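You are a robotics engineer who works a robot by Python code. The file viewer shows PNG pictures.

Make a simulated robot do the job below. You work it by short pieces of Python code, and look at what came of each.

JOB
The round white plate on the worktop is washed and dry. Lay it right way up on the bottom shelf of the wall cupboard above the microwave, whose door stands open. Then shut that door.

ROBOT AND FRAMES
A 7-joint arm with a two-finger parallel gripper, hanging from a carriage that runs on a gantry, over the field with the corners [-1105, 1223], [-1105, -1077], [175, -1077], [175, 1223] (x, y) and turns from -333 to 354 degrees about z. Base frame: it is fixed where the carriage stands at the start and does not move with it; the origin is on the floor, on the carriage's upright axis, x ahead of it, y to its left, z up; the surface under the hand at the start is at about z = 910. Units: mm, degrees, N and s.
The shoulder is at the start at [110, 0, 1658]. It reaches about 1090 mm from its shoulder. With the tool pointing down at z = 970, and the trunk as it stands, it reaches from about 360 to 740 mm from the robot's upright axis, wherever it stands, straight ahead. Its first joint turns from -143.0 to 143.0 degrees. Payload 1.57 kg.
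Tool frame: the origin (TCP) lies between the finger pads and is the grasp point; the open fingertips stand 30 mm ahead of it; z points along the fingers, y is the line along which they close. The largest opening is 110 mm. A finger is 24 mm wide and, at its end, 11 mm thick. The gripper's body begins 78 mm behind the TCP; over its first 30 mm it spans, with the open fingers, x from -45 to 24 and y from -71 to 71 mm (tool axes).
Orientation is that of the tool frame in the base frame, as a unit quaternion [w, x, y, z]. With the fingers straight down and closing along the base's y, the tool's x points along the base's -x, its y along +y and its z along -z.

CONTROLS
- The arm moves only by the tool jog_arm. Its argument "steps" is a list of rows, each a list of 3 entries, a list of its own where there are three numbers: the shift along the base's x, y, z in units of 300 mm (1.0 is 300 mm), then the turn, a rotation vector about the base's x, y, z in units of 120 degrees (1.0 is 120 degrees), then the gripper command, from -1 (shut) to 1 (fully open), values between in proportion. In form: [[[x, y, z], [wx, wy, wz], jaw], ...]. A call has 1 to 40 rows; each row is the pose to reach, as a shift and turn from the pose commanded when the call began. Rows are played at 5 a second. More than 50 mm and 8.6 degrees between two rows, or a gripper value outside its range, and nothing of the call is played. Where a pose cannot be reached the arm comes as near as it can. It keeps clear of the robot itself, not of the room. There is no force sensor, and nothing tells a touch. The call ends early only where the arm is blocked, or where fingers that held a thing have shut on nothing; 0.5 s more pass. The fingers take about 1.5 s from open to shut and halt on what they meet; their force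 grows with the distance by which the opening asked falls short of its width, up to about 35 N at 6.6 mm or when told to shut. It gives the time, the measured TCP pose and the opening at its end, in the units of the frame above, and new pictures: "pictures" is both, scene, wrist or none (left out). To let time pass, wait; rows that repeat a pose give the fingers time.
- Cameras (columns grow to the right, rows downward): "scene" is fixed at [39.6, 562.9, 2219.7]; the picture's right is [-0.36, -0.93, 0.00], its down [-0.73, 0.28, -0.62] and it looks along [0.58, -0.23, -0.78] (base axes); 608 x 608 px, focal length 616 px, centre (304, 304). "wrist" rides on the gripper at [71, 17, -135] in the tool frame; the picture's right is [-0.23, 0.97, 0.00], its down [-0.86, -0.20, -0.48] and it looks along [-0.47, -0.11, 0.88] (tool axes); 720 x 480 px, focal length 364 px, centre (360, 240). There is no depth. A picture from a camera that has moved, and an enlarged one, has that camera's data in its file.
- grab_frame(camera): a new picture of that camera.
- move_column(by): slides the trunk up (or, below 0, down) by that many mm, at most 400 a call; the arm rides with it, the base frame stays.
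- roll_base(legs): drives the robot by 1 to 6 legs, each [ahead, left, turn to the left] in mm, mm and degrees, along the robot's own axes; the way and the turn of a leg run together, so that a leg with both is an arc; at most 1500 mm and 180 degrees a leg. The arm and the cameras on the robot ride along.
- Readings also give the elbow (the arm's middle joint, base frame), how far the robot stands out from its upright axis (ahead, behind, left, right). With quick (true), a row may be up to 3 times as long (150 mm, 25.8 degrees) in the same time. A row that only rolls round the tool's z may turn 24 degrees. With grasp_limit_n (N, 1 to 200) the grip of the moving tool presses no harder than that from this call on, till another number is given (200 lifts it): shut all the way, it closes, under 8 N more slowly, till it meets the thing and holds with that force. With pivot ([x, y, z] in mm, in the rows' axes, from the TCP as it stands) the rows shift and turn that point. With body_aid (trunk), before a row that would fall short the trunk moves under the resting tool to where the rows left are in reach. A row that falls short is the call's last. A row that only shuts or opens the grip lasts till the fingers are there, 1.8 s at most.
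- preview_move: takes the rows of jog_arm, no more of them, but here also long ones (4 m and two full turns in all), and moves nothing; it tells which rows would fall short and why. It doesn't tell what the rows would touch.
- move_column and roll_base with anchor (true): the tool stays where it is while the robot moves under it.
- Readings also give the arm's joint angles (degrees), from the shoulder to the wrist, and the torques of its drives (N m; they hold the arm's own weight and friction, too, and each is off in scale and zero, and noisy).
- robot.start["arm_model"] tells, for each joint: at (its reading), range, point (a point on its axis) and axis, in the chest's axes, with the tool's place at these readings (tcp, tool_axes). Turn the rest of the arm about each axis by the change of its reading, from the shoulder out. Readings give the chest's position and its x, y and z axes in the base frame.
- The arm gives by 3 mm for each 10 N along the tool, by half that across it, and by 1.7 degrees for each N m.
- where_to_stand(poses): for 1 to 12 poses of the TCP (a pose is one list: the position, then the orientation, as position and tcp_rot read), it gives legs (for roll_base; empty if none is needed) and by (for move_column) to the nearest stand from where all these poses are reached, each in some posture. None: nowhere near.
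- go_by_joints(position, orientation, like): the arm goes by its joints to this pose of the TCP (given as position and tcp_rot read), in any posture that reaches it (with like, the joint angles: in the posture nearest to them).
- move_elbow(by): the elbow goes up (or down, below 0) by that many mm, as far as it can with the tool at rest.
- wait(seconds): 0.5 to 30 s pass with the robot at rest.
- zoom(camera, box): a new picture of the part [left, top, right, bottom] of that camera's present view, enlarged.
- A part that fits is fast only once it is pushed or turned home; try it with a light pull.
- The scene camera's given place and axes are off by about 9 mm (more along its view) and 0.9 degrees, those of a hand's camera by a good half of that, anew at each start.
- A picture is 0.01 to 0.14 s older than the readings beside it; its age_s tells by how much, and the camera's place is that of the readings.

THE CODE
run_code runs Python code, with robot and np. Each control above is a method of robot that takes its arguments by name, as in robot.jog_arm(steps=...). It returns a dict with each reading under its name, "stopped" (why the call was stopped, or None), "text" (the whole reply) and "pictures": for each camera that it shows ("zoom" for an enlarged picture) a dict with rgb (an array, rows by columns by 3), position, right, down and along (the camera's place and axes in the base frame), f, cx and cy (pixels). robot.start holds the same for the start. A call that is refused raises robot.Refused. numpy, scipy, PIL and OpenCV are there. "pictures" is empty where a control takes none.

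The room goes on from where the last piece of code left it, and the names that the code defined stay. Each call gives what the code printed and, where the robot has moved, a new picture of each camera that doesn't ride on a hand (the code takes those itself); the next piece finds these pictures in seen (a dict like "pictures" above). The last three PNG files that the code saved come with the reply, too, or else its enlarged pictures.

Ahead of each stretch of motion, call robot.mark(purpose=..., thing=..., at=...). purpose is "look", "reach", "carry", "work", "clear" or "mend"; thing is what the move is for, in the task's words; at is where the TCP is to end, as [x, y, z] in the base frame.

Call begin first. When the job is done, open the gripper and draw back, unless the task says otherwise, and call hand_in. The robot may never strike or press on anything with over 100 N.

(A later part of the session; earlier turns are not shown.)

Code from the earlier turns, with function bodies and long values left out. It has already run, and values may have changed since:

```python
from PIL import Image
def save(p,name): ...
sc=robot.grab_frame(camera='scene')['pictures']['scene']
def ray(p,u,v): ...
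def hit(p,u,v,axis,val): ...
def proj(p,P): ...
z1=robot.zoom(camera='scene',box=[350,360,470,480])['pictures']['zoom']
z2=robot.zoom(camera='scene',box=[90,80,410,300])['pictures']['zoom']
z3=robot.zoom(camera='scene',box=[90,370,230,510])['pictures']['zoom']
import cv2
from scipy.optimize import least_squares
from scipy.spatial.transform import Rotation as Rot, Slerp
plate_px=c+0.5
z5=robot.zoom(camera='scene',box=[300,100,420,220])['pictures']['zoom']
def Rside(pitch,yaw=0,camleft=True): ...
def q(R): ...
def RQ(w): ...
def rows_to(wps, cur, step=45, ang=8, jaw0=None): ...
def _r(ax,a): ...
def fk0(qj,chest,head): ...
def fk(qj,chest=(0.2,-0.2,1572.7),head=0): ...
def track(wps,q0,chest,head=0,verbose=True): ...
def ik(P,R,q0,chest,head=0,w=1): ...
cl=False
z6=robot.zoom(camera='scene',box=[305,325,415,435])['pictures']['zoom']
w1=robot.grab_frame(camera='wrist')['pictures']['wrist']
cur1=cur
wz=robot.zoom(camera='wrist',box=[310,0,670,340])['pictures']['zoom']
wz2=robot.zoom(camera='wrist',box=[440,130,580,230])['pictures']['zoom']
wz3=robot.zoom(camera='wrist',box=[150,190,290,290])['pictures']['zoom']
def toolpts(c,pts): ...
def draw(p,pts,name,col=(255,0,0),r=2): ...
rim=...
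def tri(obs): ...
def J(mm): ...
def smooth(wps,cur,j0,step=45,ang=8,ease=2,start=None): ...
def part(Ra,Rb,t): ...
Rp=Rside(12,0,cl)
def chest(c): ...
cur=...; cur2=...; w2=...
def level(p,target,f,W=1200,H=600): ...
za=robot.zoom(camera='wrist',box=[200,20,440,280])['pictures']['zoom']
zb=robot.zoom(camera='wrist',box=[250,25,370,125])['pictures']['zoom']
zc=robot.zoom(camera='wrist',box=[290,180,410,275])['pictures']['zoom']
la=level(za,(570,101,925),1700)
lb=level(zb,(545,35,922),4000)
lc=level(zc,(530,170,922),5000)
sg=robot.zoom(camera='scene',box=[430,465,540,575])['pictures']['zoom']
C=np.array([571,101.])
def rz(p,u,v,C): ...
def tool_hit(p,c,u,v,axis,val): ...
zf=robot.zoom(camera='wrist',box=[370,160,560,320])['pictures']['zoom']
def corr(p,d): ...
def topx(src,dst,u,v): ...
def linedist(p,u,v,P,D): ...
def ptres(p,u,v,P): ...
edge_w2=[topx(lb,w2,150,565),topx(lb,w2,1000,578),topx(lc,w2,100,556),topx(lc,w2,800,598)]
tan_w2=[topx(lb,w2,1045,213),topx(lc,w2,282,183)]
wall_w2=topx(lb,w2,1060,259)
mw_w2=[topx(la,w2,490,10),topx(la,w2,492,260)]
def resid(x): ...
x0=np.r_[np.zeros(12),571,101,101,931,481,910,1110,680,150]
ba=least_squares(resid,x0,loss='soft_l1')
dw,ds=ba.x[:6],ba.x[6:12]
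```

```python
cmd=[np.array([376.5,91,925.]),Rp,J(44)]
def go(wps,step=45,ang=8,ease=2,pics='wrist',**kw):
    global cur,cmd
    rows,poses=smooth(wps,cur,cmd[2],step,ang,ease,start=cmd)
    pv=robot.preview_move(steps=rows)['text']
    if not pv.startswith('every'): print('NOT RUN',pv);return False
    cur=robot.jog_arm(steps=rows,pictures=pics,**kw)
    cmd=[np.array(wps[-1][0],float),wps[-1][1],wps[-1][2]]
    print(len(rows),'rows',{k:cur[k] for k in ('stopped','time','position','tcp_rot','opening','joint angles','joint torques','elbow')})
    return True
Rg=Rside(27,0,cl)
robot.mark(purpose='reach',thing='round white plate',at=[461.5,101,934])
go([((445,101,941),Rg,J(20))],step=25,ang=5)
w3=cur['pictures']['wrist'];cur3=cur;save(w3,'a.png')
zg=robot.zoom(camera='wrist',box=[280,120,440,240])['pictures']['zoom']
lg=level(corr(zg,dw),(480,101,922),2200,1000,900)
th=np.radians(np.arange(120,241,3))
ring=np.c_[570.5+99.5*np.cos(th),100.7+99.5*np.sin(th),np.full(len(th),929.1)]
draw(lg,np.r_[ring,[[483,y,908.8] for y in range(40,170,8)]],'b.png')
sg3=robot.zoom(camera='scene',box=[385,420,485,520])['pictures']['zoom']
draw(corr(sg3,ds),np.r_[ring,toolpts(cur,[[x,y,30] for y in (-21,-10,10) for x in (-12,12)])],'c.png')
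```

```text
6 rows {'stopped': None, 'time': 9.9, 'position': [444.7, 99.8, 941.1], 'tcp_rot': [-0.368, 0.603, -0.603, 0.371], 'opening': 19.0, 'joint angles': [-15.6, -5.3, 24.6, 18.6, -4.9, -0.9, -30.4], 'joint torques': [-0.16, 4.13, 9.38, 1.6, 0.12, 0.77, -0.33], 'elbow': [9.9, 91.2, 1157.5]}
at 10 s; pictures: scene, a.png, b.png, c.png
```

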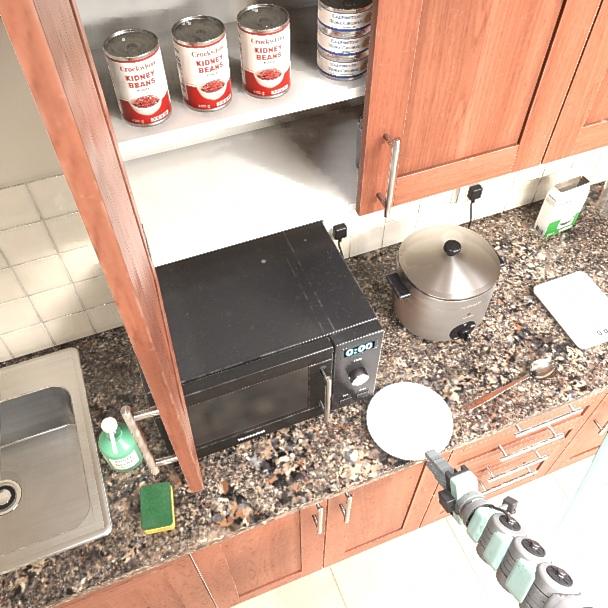

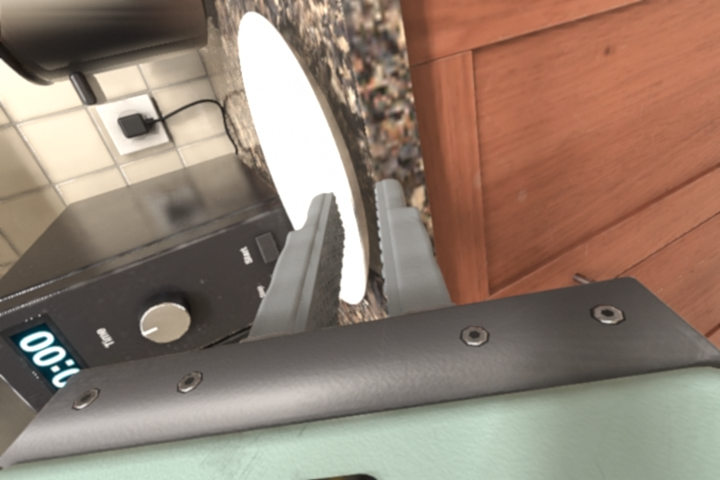

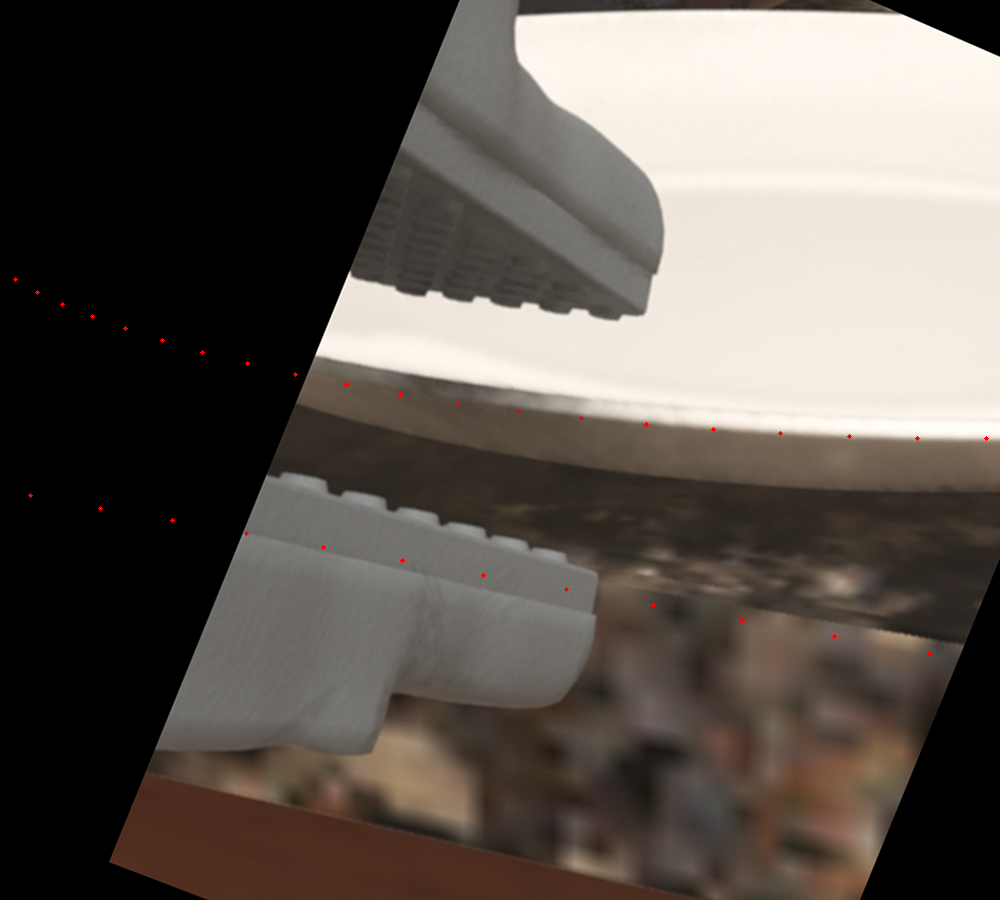

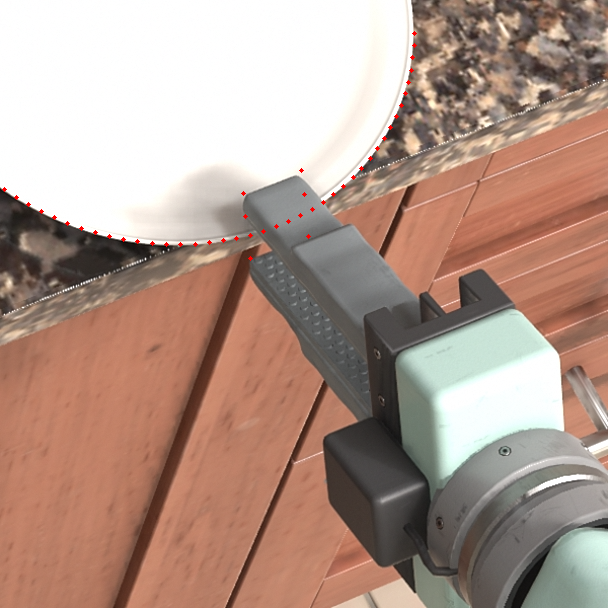

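```python
robot.mark(purpose='reach',thing='round white plate',at=[461.5,101,935])
rows,poses=smooth([((461.5,101,935),Rg,J(20))],cur,cmd[2],step=8,ease=1,start=cmd)
rows.append([rows[-1][0],rows[-1][1],-1])
cur=robot.jog_arm(steps=rows,pictures='wrist');print(cur['text'])
cmd=[np.array([461.5,101,935.]),Rg,-1]
w4=cur['pictures']['wrist'];cur4=cur;save(w4,'a.png')
zg=robot.zoom(camera='wrist',box=[280,120,440,240])['pictures']['zoom']
save(level(corr(zg,dw),(484,101,924),2200,1000,900),'b.png')
sg4=robot.zoom(camera='scene',box=[350,365,480,495])['pictures']['zoom']
th=np.radians(np.arange(0,360,5))
ring=np.c_[570.5+99.5*np.cos(th),100.7+99.5*np.sin(th),np.full(len(th),929.5)]
draw(corr(sg4,ds),ring,'c.png');draw(corr(w4,dw),ring,'a.png',r=1)
```

```text
time: 11.5
position: [460.7, 99.9, 935.8]
tcp_rot: [0.369, -0.603, 0.603, -0.37]
opening: 3.7
joint angles: [-18.6, -4.5, 24.3, 17.3, -4.7, -0.3, -30.3]
joint torques: [-0.92, 5.68, 11.48, 3.43, 0.33, 1.24, -0.4]
elbow: [28.3, 100.3, 1158.6]
joints allow a turn about the tool's z of: [360.0, -230.0]
trunk travel left (down, up): [-511.0, 84.0]
robot x, y, heading: [-170.8, 269.7, -0.2]
stands out: [664.0, 140.0, 130.0, 266.0]
chest position: [-168.6, 273.5, 1572.4]
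chest axes: [[1.0, -0.0065, -0.0001], [0.0065, 1.0, 0.0], [0.0001, 0.0, 1.0]]
at 12 s; pictures: scene, b.png, c.png, a.png
```

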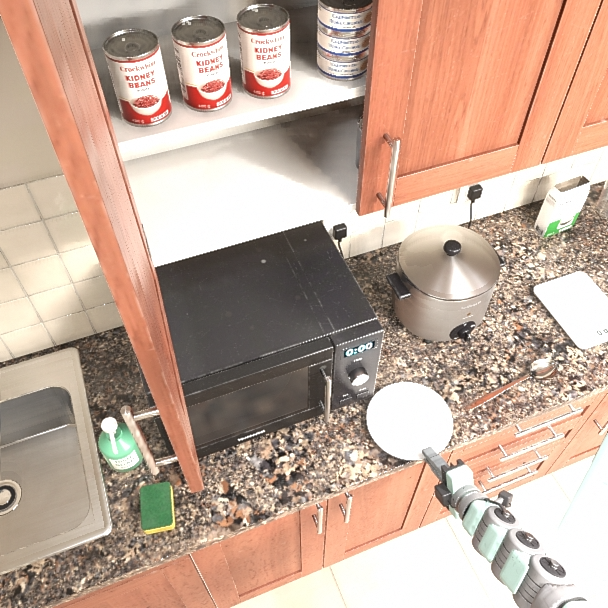

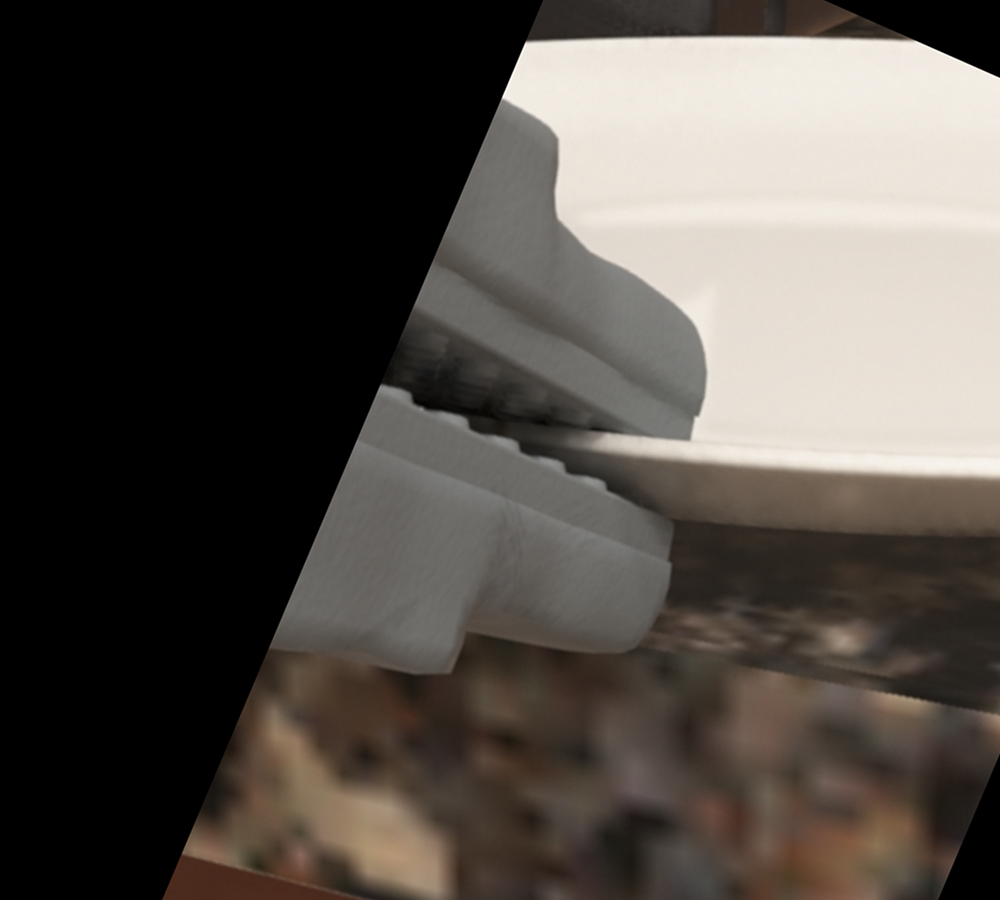

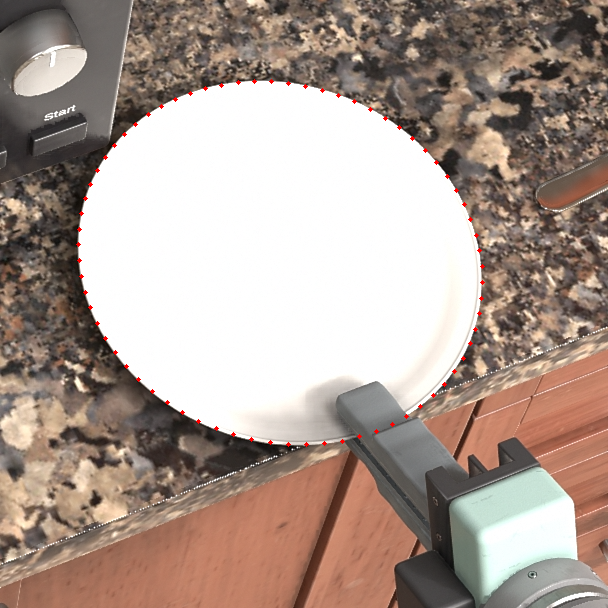

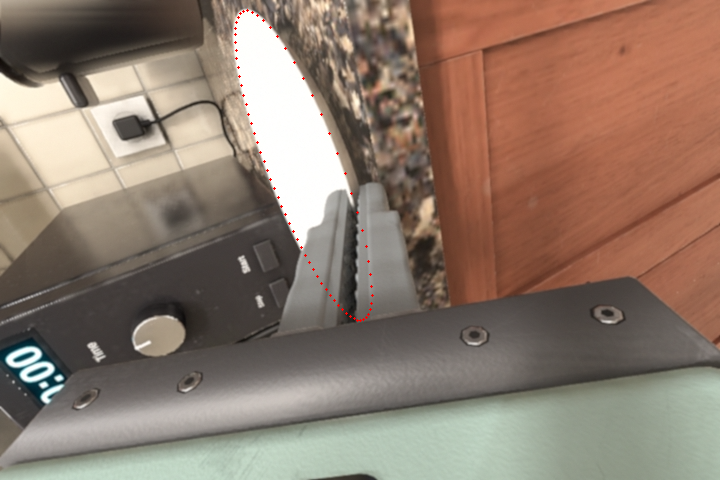

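```python
robot.mark(purpose='carry',thing='round white plate',at=[450,97,965])
go([((450,97,965),Rg,-1)],step=10,ease=2)
w5=cur['pictures']['wrist'];cur5=cur
def totool(c,P): return RQ(c['tcp_rot']).inv().apply(np.array(P)-np.array(c['position']))
ring_t=totool(cur4,ring)
draw(corr(w5,dw),toolpts(cur,ring_t),'a.png',r=1)
sg5=robot.zoom(camera='scene',box=[350,365,480,495])['pictures']['zoom']
draw(corr(sg5,ds),toolpts(cur,ring_t),'c.png')
S2,S3,S5,SC=[corr(p,ds) for p in (z2,z3,z5,sc)]
for X in (1085,1100):
    print(X,hit(S5,0,97,0,X),hit(S5,322,22,0,X),hit(S2,65,249,0,X),hit(S2,250,205,0,X))
for X in (780,800):
    print('X',X)
    for n,uv in [('shelf front L',(120,437)),('shelf front R',(490,333)),('shelf under L',(123,449)),('up shelf L',(56,217)),('up shelf R',(522,104)),('up under L',(59,234))]:
        print(n,hit(S2,*uv,0,X))
for Z in (1400,1420,1440):
    print(Z,'door corner',hit(S3,440,535,2,Z),hit(S3,495,519,2,Z),'right door',hit(S5,302,590,2,Z),hit(S5,282,563,2,Z))
```

```text
6 rows {'stopped': None, 'time': 13.8, 'position': [447.9, 95.9, 967.1], 'tcp_rot': [0.367, -0.603, 0.604, -0.37], 'opening': 3.7, 'joint angles': [-16.2, -6.2, 28.2, 19.7, -1.0, -2.0, -26.6], 'joint torques': [-0.22, 9.88, 10.83, 6.41, 0.18, 2.5, -0.3], 'elbow': [12.0, 79.8, 1181.3]}
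1085 [1085.    168.95 1426.72] [1085.     19.56 1425.48] [1085.    546.33 1427.61] [1085.    343.44 1427.01]
1100 [1100.    163.29 1415.35] [1100.     11.76 1414.09] [1100.    546.06 1416.26] [1100.    340.27 1415.65]
X 780
shelf front L [ 780.    552.25 1449.26]
shelf front R [ 780.    193.23 1450.42]
shelf under L [ 780.    552.71 1433.37]
up shelf L [ 780.    551.48 1687.62]
up shelf R [ 780.    178.67 1691.23]
up under L [ 780.    552.88 1672.71]
X 800
shelf front L [ 800.   551.9 1428.5]
shelf front R [ 800.    183.25 1429.7 ]
shelf under L [ 800.    552.38 1412.19]
up shelf L [ 800.    551.12 1673.26]
up shelf R [ 800.    168.3  1676.97]
up under L [ 800.    552.55 1657.95]
1400 door corner [ 385.5   598.64 1400.  ] [ 384.16  581.11 1400.  ] right door [ 792.19  160.76 1400.  ] [ 808.26  161.74 1400.  ]
1420 door corner [ 376.97  597.83 1420.  ] [ 375.67  580.72 1420.  ] right door [ 773.78  170.59 1420.  ] [ 789.46  171.54 1420.  ]
1440 door corner [ 368.44  597.01 1440.  ] [ 367.17  580.33 1440.  ] right door [ 755.36  180.42 1440.  ] [ 770.65  181.35 1440.  ]
at 14 s; pictures: scene, a.png, c.png
```

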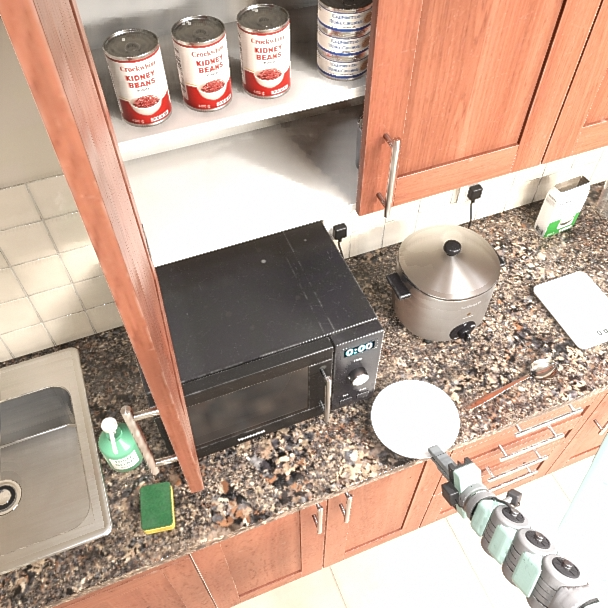

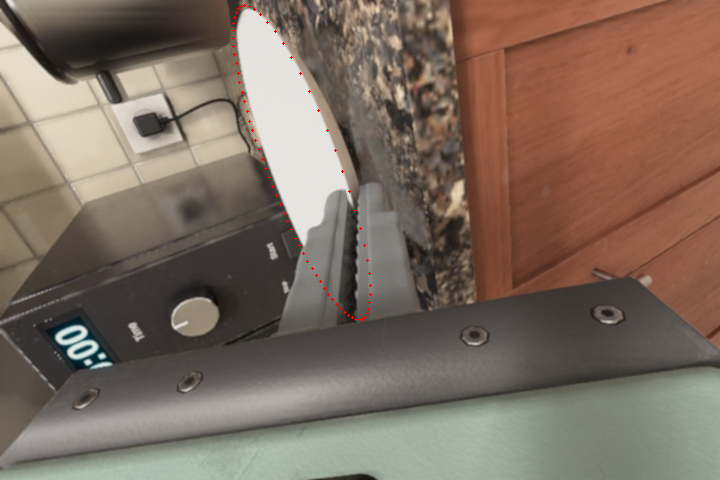

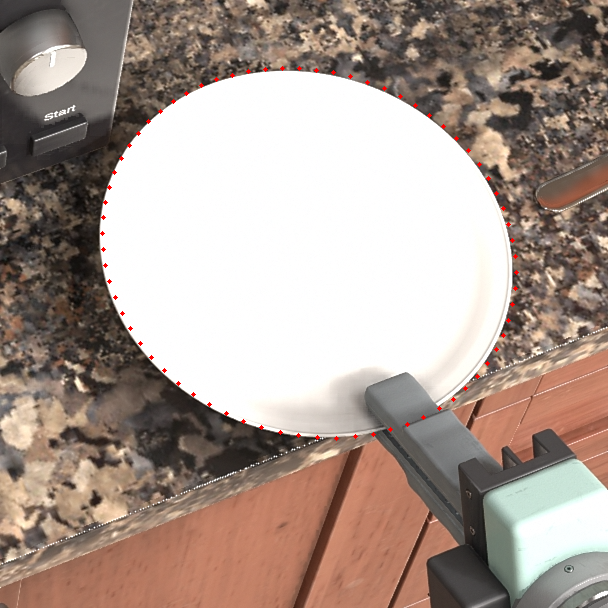

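```python
def pv(wps,step=35,ang=6,ease=3,show=False):
    rows,poses=smooth(wps,cur,cmd[2],step,ang,ease,start=cmd)
    t=robot.preview_move(steps=rows[:40])['text'];print(len(rows),t)
    if show or not t.startswith('every'):
        print([(i+1,p[0].round().tolist()) for i,p in enumerate(poses)])
    return poses
A=[((445,88,1100),Rg,-1),((452,95,1245),Rg,-1),((530,210,1370),Rg,-1),((570,335,1480),Rg,-1),((700,350,1485),Rg,-1),((835,350,1480),Rg,-1),((835,350,1455),Rg,-1)]
poses=pv(A,step=28)
ch,hd=chest(cur)
track(A,cur['joint angles'],ch,hd);
```

```text
37 would fall short: row 13, 14, 15, 16, 17, 18, 19, 20, 21, 22, 23, 24, 25, 26 (row 13: joint 3, 4 at its end (1 is at the shoulder); short by 11.0 mm and 2.0 degrees; another posture of the arm reaches the last pose; with body_aid the robot looks for a place from which the rows are in reach)
[(1, [449.0, 96.0, 972.0]), (2, [449.0, 95.0, 985.0]), (3, [447.0, 93.0, 1006.0]), (4, [446.0, 90.0, 1033.0]), (5, [445.0, 89.0, 1061.0]), (6, [445.0, 88.0, 1089.0]), (7, [445.0, 88.0, 1116.0]), (8, [446.0, 89.0, 1144.0]), (9, [447.0, 90.0, 1171.0]), (10, [448.0, 91.0, 1199.0]), (11, [450.0, 93.0, 1226.0]), (12, [453.0, 96.0, 1253.0]), (13, [462.0, 107.0, 1277.0]), (14, [474.0, 123.0, 1296.0]), (15, [487.0, 141.0, 1313.0]), (16, [500.0, 159.0, 1328.0]), (17, [513.0, 179.0, 1343.0]), (18, [524.0, 198.0, 1359.0]), (19, [533.0, 217.0, 1377.0]), (20, [539.0, 237.0, 1396.0]), (21, [543.0, 257.0, 1414.0]), (22, [547.0, 277.0, 1432.0]), (23, [551.0, 297.0, 1450.0]), (24, [557.0, 318.0, 1468.0]), (25, [572.0, 336.0, 1480.0]), (26, [599.0, 342.0, 1483.0]), (27, [626.0, 346.0, 1484.0]), (28, [654.0, 348.0, 1484.0]), (29, [681.0, 350.0, 1485.0]), (30, [709.0, 350.0, 1485.0]), (31, [736.0, 350.0, 1485.0]), (32, [764.0, 350.0, 1484.0]), (33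, [792.0, 350.0, 1484.0]), (34, [819.0, 350.0, 1483.0]), (35, [835.0, 350.0, 1476.0]), (36, [835.0, 350.0, 1462.0]), (37, [835.0, 350.0, 1455.0])]
   [ 445.   88. 1100.] [ 14.14  -3.9   36.    28.49  51.09  -8.24 -69.95] err 0.1 elb [ -10.25   60.66 1247.81] wr [ 237.4    88.02 1205.74]
   [ 452.   95. 1245.] [ 37.67   2.74  30.07  36.2   62.06 -19.37 -73.41] err 0.0 elb [  12.9    47.01 1288.16] wr [ 244.4    94.98 1350.75]
   [ 530.  210. 1370.] [ 15.11  10.97  36.    37.    64.61 -25.74 -44.47] err 10.0 elb [ 149.37   65.22 1408.62] wr [ 325.8   208.57 1476.01]
   [ 570.  335. 1480.] [-10.68  16.77  31.38  34.39  55.01 -35.58 -45.1 ] err 2.1 elb [ 258.17  180.7  1465.18] wr [ 362.39  334.98 1585.77]
   [ 700.  350. 1485.] [-30.26  19.37  25.64  23.36  24.92 -30.61 -73.28] err 0.0 elb [ 324.84  288.27 1445.62] wr [ 492.37  349.98 1590.76]
   [ 835.  350. 1480.] [-22.58  28.23  10.96   9.64   0.66 -20.21 -88.4 ] err 0.1 elb [ 395.92  345.12 1509.54] wr [ 627.34  349.98 1585.76]
   [ 835.  350. 1455.] [-22.73  27.17  11.2    9.99   1.53 -19.69 -87.84] err 0.0 elb [ 393.98  343.57 1489.17] wr [ 627.4   349.99 1560.77]
at 14 s; pictures: scene
```

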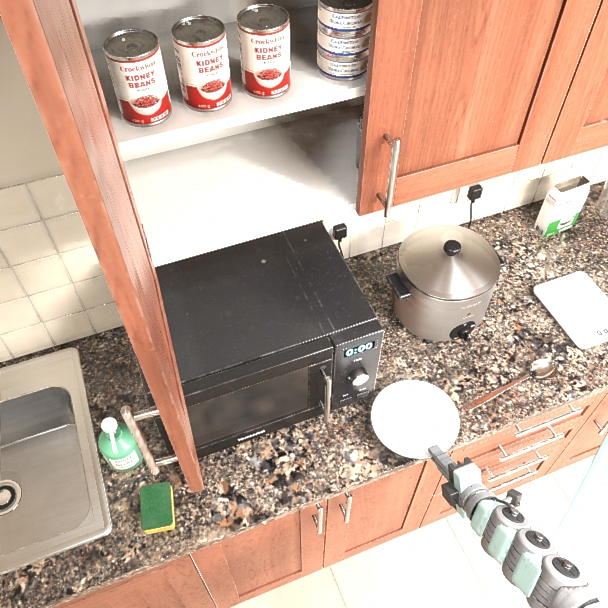

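```python
Ry=lambda yaw,p=26.5:Rside(p,yaw,cl)
A=[((445,85,1100),Ry(0),-1),((458,70,1240),Ry(5),-1),((548,150,1335),Ry(18),-1),((572,295,1480),Ry(22),-1),((700,325,1485),Ry(13),-1),((835,340,1480),Ry(5),-1),((835,340,1455),Ry(5),-1)]
poses=pv(A,step=28)
ct=ring_t.mean(0)
for p,r,j in poses[:28:2]:
    c=p+r.apply(ct);print(c.round(),'mw corner',round(np.hypot(c[0]-660,min(c[1]-152,0))-100),'knob',round(np.hypot(c[0]-637,c[1]-185)-100),'handle',round(np.hypot(c[0]-740,c[1]-140)-100))
track(A,cur['joint angles'],ch,hd);
```

```text
37 every row is in reach
[559.  97. 966.] mw corner 15 knob 17 handle 86
[ 557.   94. 1000.] mw corner 18 knob 21 handle 89
[ 555.   90. 1056.] mw corner 22 knob 26 handle 92
[ 555.   85. 1111.] mw corner 24 knob 29 handle 93
[ 558.   82. 1165.] mw corner 24 knob 30 handle 91
[ 565.   80. 1220.] mw corner 20 knob 28 handle 85
[ 587.   99. 1266.] mw corner -10 knob -1 handle 58
[ 623.  136. 1294.] mw corner -60 knob -49 handle 17
[ 651.  179. 1325.] mw corner -91 knob -85 handle -3
[ 658.  218. 1365.] mw corner -98 knob -61 handle 13
[ 662.  256. 1406.] mw corner -98 knob -24 handle 40
[ 665.  296. 1445.] mw corner -95 knob 15 handle 74
[ 678.  339. 1475.] mw corner -82 knob 60 handle 109
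[ 733.  347. 1478.] mw corner -27 knob 89 handle 107
   [ 445.   85. 1100.] [ 13.95  -3.97  36.    28.26  51.72  -7.85 -70.77] err 0.2 elb [ -11.38   59.95 1247.15] wr [ 236.49   85.02 1203.92]
   [ 458.   70. 1240.] [ 36.35   3.37  30.87  33.17  75.43 -17.64 -89.91] err 0.0 elb [  11.24   30.62 1288.72] wr [ 250.28   51.81 1343.95]
   [ 548.  150. 1335.] [ 20.98   9.78  26.58  30.11  78.98 -23.36 -94.19] err 0.0 elb [ 140.05   32.02 1334.78] wr [ 349.68   85.55 1438.95]
   [ 572.  295. 1480.] [  5.55  16.83  26.52  31.33  75.11 -29.76 -73.11] err 0.0 elb [ 242.07   94.99 1442.43] wr [ 378.66  216.87 1583.95]
   [ 700.  325. 1485.] [-18.42  19.55  23.97  23.3   43.28 -29.19 -85.17] err 0.0 elb [ 325.36  220.19 1443.37] wr [ 496.81  278.08 1588.95]
   [ 835.  340. 1480.] [-20.07  27.83  11.49  10.16   9.63 -20.46 -96.01] err 0.1 elb [ 397.18  320.   1504.34] wr [ 627.22  321.81 1583.94]
   [ 835.  340. 1455.] [-20.13  26.77  11.68  10.48  10.59 -19.9  -95.66] err 0.0 elb [ 395.03  318.4  1484.13] wr [ 627.27  321.81 1558.96]
at 14 s; pictures: scene
```

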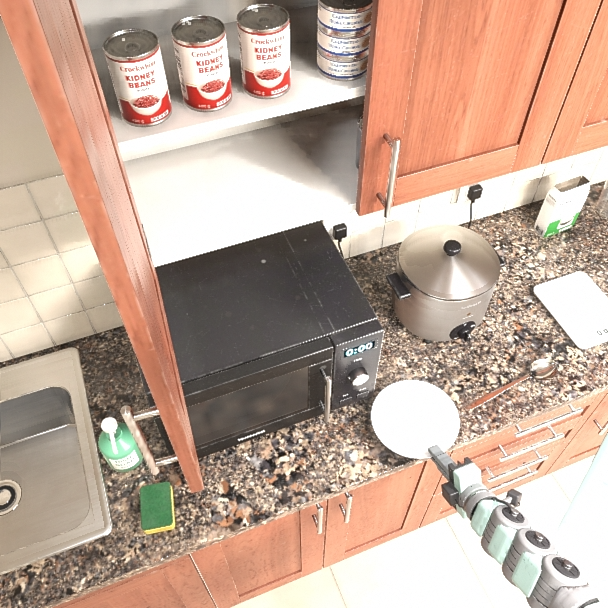

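```python
robot.mark(purpose='carry',thing='round white plate',at=[568,295,1480])
go([((445,85,1100),Ry(0),-1),((458,70,1240),Ry(5),-1),((544,152,1335),Ry(18),-1),((568,295,1480),Ry(22),-1)],step=28,ang=5,ease=3)
w6=cur['pictures']['wrist'];cur6=cur
draw(corr(w6,dw),toolpts(cur,ring_t),'a.png',r=1)
l6=level(corr(w6,dw),(800,450,1520),600,900,1100);save(l6,'b.png')
```

```text
26 rows {'stopped': None, 'time': 19.7, 'position': [570.6, 292.4, 1479.2], 'tcp_rot': [-0.436, 0.704, -0.476, 0.296], 'opening': 3.7, 'joint angles': [8.2, 16.8, 22.1, 31.8, 70.1, -31.3, -74.0], 'joint torques': [0.16, 20.31, 2.03, 2.41, -0.66, 5.08, -0.32], 'elbow': [247.5, 99.5, 1435.1]}
at 20 s; pictures: scene, a.png, b.png
```

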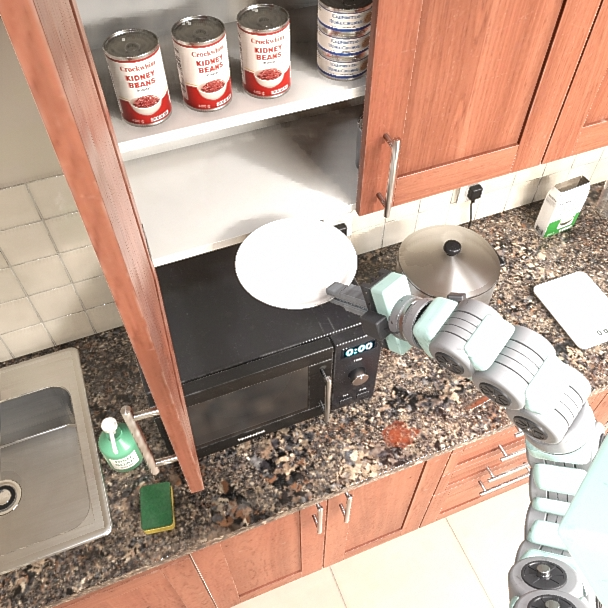

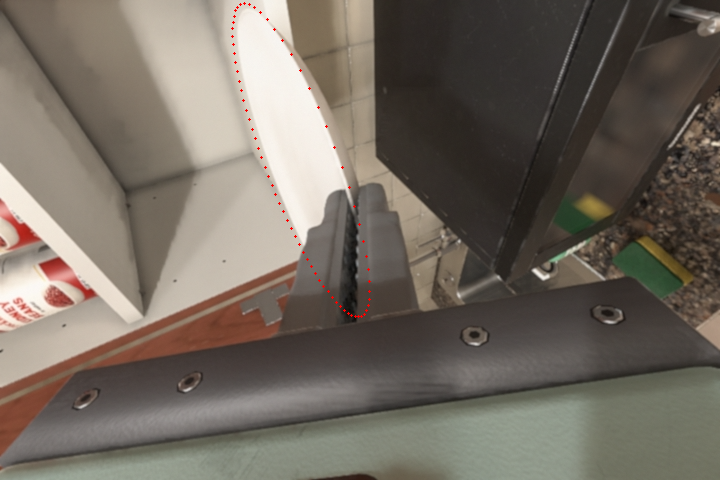

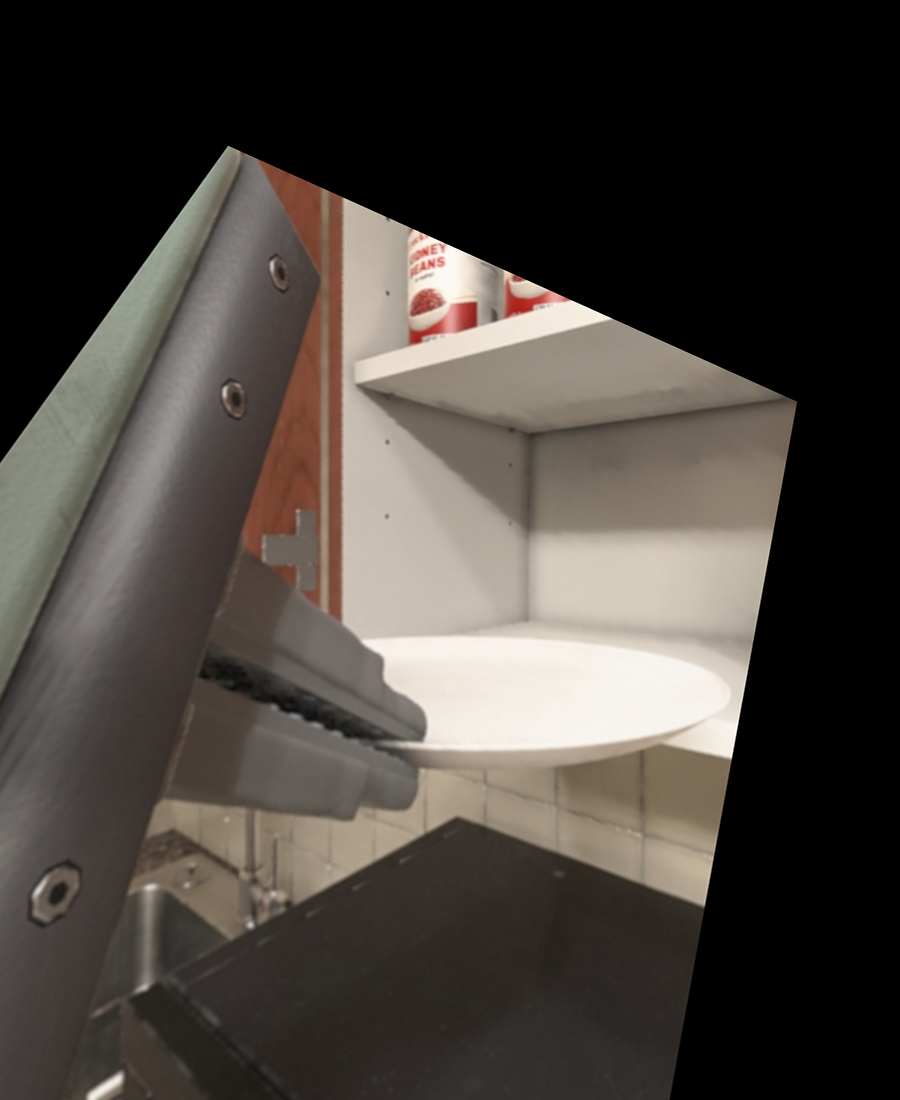

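```python
y1=robot.zoom(camera='wrist',box=[190,0,340,100])['pictures']['zoom']
y2=robot.zoom(camera='wrist',box=[0,120,330,340])['pictures']['zoom']
y3=robot.zoom(camera='scene',box=[340,380,450,490])['pictures']['zoom']
y4=robot.zoom(camera='scene',box=[225,195,375,345])['pictures']['zoom']
g=y1['rgb'].astype(float)
Image.fromarray(np.vstack([y1['rgb'],np.clip((g-150)*2.4,0,255).astype(np.uint8)])).save('a.png');save(y2,'b.png')
draw(corr(y4,ds),np.r_[toolpts(cur,ring_t),toolpts(cur,[[x,-2,30] for x in (-12,12)])],'c.png',r=1)
Image.fromarray(np.hstack([np.array(Image.open('c.png')),y3['rgb']])).save('c.png')
print(fk(cur['joint angles'],*chest(cur))[0],fk(cur4['joint angles'],*chest(cur4))[0],fk(cur5['joint angles'],*chest(cur5))[0])
```

```text
[ 570.77  293.81 1480.27] [461.55 100.91 935.15] [449.17  94.36 964.56]
at 20 s; pictures: a.png, b.png, c.png
```

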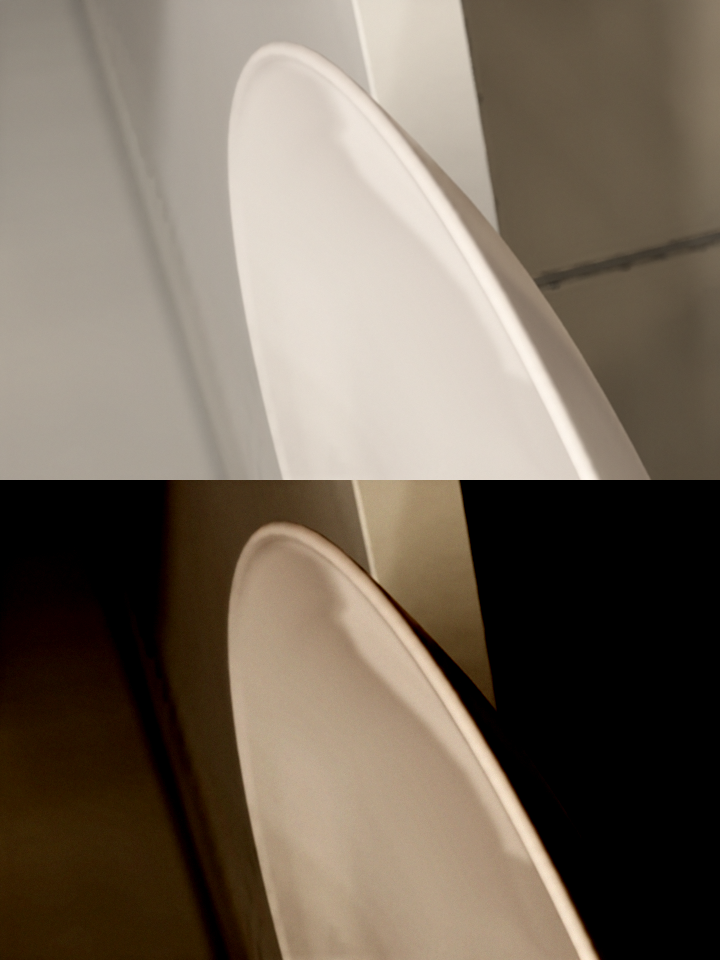

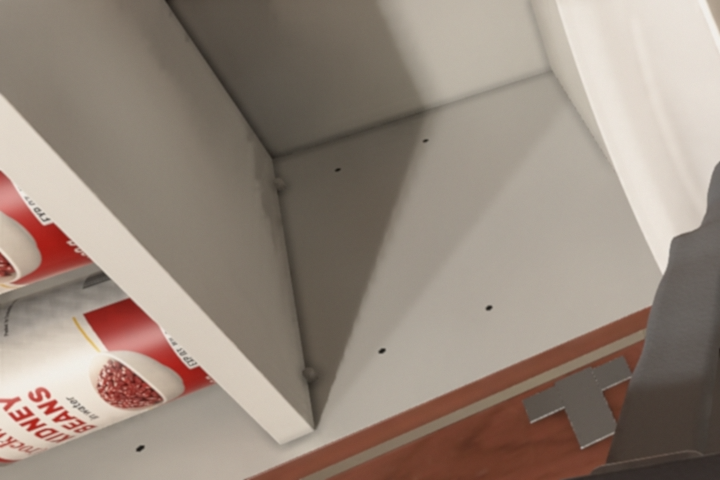

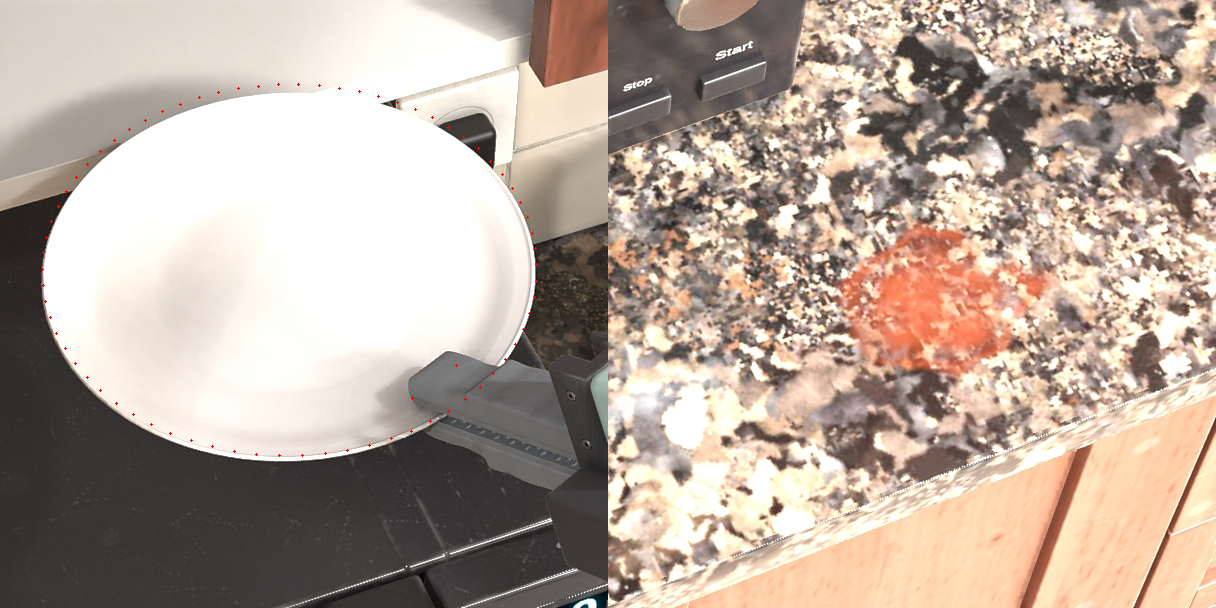

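```python
Y1,Y2,Y4=corr(y1,dw),corr(y2,dw),corr(y4,ds)
def yline(obs,x0=(800,1430)):
    r=least_squares(lambda x:[linedist(p,u,v,(x[0],0,x[1]),(0,1,0)) for p,u,v in obs],x0);return r.x,r.fun
print('front top',yline([(Y1,354,2),(Y1,373,92),(S2,120,437),(S2,490,333)]))
print('front bottom',yline([(Y1,461,2),(Y1,496,225),(S2,123,449),(S2,440,361)]))
print('back',yline([(Y1,78,2),(Y1,222,478),(Y2,552,70),(S2,65,249),(S2,250,205)],(1090,1430)))
print('up top',yline([(Y2,2,172),(Y2,278,444),(S2,56,217),(S2,522,104)],(800,1670)))
print('up under',yline([(Y2,2,96),(Y2,315,429),(S2,59,234)],(800,1670)))
print('left wall',hit(Y2,315,429,0,810),hit(Y2,552,70,0,1095), 'front of side',hit(Y2,450,392,1,550))
rp=[(Y1,u,v) for u,v in [(281,478),(250,320),(228,170),(240,80),(278,42),(340,69),(400,137),(480,255),(545,372),(595,478)]]+[(Y2,558,2),(Y2,610,160),(Y2,660,268)]
cur6p=cur6
def fitplate(obs,c,R_=99.5,prior=None):
    piv=toolpts(c,(0,0,22));Rt=RQ(c['tcp_rot']);R4=RQ(cur4['tcp_rot'])
    c0=toolpts(c,ct);n0=(Rt*R4.inv()).apply([0,0,1])
    def pose(x):
        Rr=Rot.from_rotvec((Rt*R4.inv()).apply(np.radians(x[:3])));return piv+Rr.apply(c0-piv)+x[3:6],Rr.apply(n0)
    def f(x):
        c_,n=pose(x);e1=np.cross([0,1,0],n);e1/=np.linalg.norm(e1);e2=np.cross(n,e1);t=np.linspace(0,2*np.pi,3000)
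        Pn=c_+(R_-1.3)*(np.outer(np.cos(t),e1)+np.outer(np.sin(t),e2));r=[]
        for p,u,v in obs:
            o,d=ray(p,u,v);X=o+d*((c_-o)@n)/(d@n);sg_=np.sign(np.linalg.norm(X-c_)-(R_-1.3))
            r.append(sg_*np.linalg.norm(np.cross(Pn-o,d),axis=1).min()-1.3)
        return np.r_[np.array(r)/.3,x[:3]/4,x[3:6]/1]
    r=least_squares(f,np.zeros(6),diff_step=None);return r.x,pose(r.x),r.fun
print(fitplate(rp,cur6))
```

```text
front top (array([ 793.46, 1435.85]), array([ 0.11, -0.11, -0.35,  0.38]))
front bottom (array([ 792.98, 1418.9 ]), array([-0.53,  0.55,  0.45, -0.47]))
back (array([1073.48, 1436.04]), array([-0.24,  0.81, -0.59,  0.18, -0.18]))
up top (array([ 805.04, 1671.36]), array([-1.01,  1.3 , -1.47,  1.6 ]))
up under (array([ 805.64, 1653.79]), array([ 0.14, -0.19, -0.  ]))
left wall [ 810.    559.08 1655.44] [1095.    571.82 1432.47] front of side [ 788.25  550.   1582.62]
(array([-0.05,  1.95,  1.66,  0.21,  0.17,  0.67]), (array([ 671.54,  336.65, 1471.66]), array([0.02, 0.01, 1.  ])), array([ 1.21, -1.14,  0.67, -0.24,  0.29,  0.04, -0.62, -0.12,  0.21, -0.07, -1.94,  2.13, -0.99, -0.01,  0.49,  0.42,  0.21,  0.17,  0.67]))
at 20 s; pictures: none, as the robot has not moved
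```

```python
robot.mark(purpose='carry',thing='round white plate',at=[820,342,1461])
Rpl=Ry(6,25)
go([((690,322,1490),Ry(14,25),-1),((820,342,1473),Rpl,-1)],step=26,ang=5,ease=3)
w7=cur['pictures']['wrist'];cur7=cur
lines=np.array([[793.4,y,1435.9] for y in range(200,556,10)]+[[1073.5,y,1436] for y in range(200,556,20)]+[[x,555,1436] for x in range(800,1080,20)])
draw(corr(w7,dw),lines,'a.png',r=1)
y5=robot.zoom(camera='wrist',box=[190,0,490,200])['pictures']['zoom'];save(y5,'b.png')
y6=robot.zoom(camera='wrist',box=[190,0,340,100])['pictures']['zoom'];save(y6,'c.png')
print(fk(cur['joint angles'],*chest(cur))[0])
```

```text
13 rows {'stopped': None, 'time': 22.9, 'position': [822.0, 341.8, 1473.6], 'tcp_rot': [-0.4, 0.627, -0.564, 0.359], 'opening': 3.7, 'joint angles': [-33.7, 27.4, 21.4, 9.3, 19.2, -19.2, -102.3], 'joint torques': [-0.22, 24.63, 3.43, 12.27, 0.91, 4.82, -0.35], 'elbow': [378.9, 331.6, 1503.0]}
[ 819.94  341.38 1471.03]
at 23 s; pictures: scene, a.png, b.png, c.png
```

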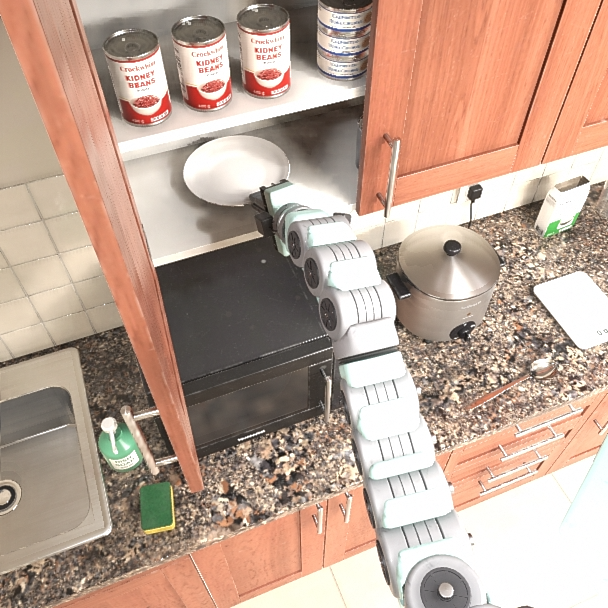

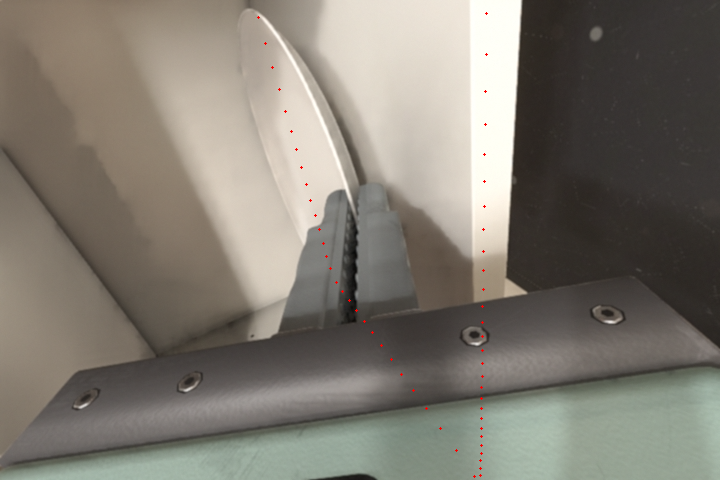

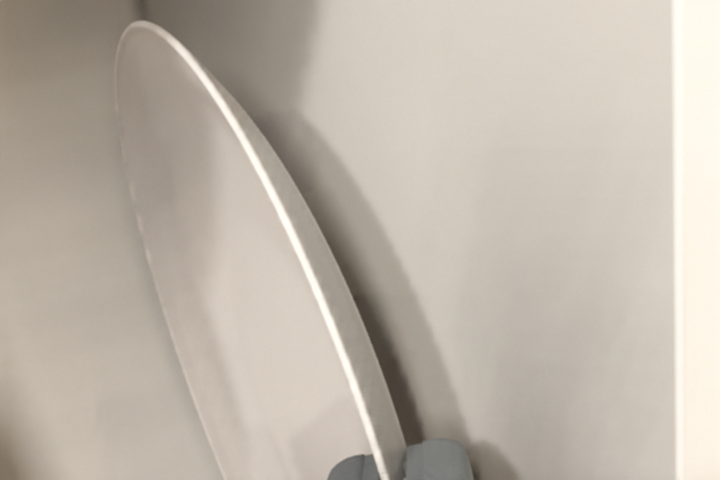

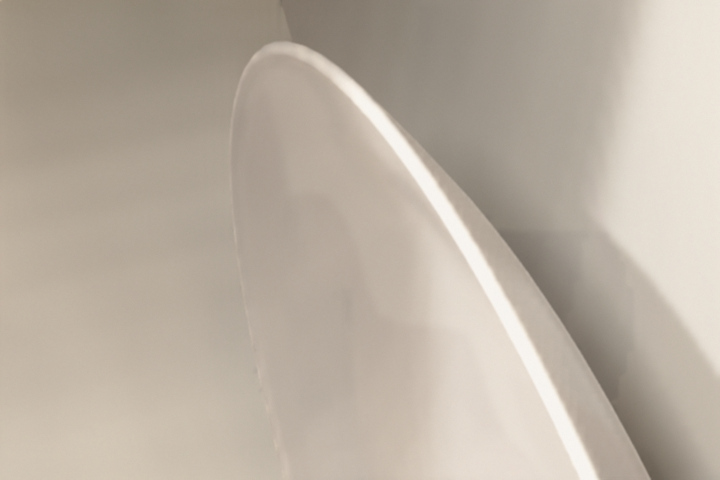

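```python
def posecorr(p,c,Pbest):
    o=corr(p,dw);o['position']=o['position']+np.array(Pbest)-np.array(c['position']);return o
for Pb in ([822,341.8,1473.6],[821,341.5,1472.3],[820,341.4,1471]):
    W7=posecorr(w7,cur7,Pb)
    print(Pb,'top',yline([(Y1,354,2),(Y1,373,92),(W7,470.5,5),(W7,471.5,195),(W7,472,295)]),'bottom',yline([(Y1,461,2),(Y1,496,225),(W7,521,3),(W7,507,275)]))
    print('   with scene',yline([(S2,120,437),(S2,490,333),(W7,470.5,5),(W7,471.5,195)]))
print(totool(cur7,w7['position']),totool(cur6,w6['position']),totool(cur4,w4['position']))
y7=robot.zoom(camera='scene',box=[170,120,310,260])['pictures']['zoom']
draw(corr(y7,ds),np.r_[toolpts(cur,ring_t),toolpts(cur,[[x,-2,30] for x in (-12,12)])],'c.png',r=1)
```

```text
[822, 341.8, 1473.6] top (array([ 803.23, 1433.15]), array([ 0.11, -0.11, -0.93,  0.24,  0.99])) bottom (array([ 799.97, 1416.59]), array([-0.53,  0.55,  1.92, -2.51]))
   with scene (array([ 767.42, 1462.86]), array([-0.35,  0.38, -0.52,  0.59]))
[821, 341.5, 1472.3] top (array([ 799.39, 1434.21]), array([ 0.11, -0.11, -0.93,  0.24,  0.99])) bottom (array([ 796.64, 1417.69]), array([-0.53,  0.55,  1.92, -2.51]))
   with scene (array([ 777.78, 1452.11]), array([-0.35,  0.38, -0.52,  0.59]))
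[820, 341.4, 1471] top (array([ 795.54, 1435.27]), array([ 0.11, -0.11, -0.93,  0.24,  0.99])) bottom (array([ 793.31, 1418.79]), array([-0.53,  0.55,  1.92, -2.51]))
   with scene (array([ 788.14, 1441.37]), array([-0.35,  0.38, -0.52,  0.59]))
[  71.08   15.4  -136.  ] [  69.43   17.18 -135.13] [  71.95   17.14 -135.2 ]
at 23 s; pictures: c.png
```

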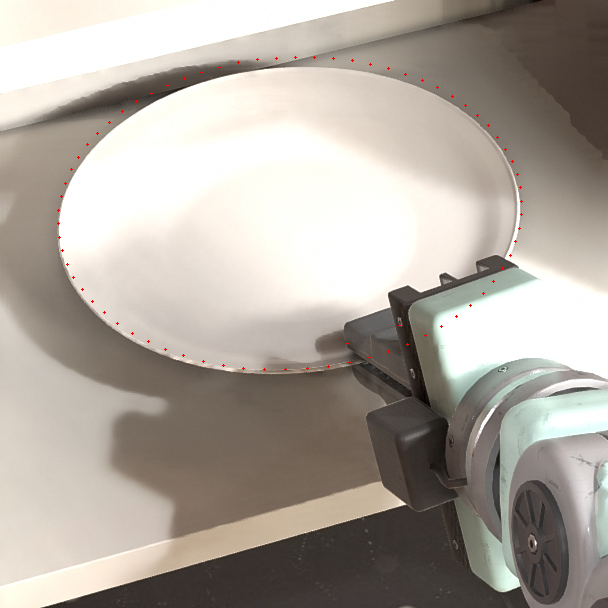

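```python
robot.mark(purpose='carry',thing='round white plate',at=[820,342,1461])
go([((820,342,1461),Rpl,-1)],step=5,ease=2)
w8=cur['pictures']['wrist'];cur8=cur
y8=robot.zoom(camera='wrist',box=[190,0,490,200])['pictures']['zoom'];save(y8,'a.png')
y9=robot.zoom(camera='wrist',box=[190,0,340,100])['pictures']['zoom'];save(y9,'b.png')
zg=robot.zoom(camera='wrist',box=[300,120,460,240])['pictures']['zoom']
save(level(corr(zg,dw),toolpts(cur,(12,5,30)),2000,900,800),'c.png')
print(fk(cur['joint angles'],*chest(cur))[0])
```

```text
5 rows {'stopped': None, 'time': 24.1, 'position': [819.7, 342.5, 1461.8], 'tcp_rot': [-0.401, 0.627, -0.563, 0.359], 'opening': 3.7, 'joint angles': [-33.5, 26.6, 21.5, 9.8, 20.6, -19.1, -101.7], 'joint torques': [-0.41, 20.85, 3.9, 4.96, 0.74, 3.35, -0.26], 'elbow': [378.1, 326.6, 1490.0]}
[ 818.64  342.53 1461.54]
at 24 s; pictures: scene, a.png, b.png, c.png
```

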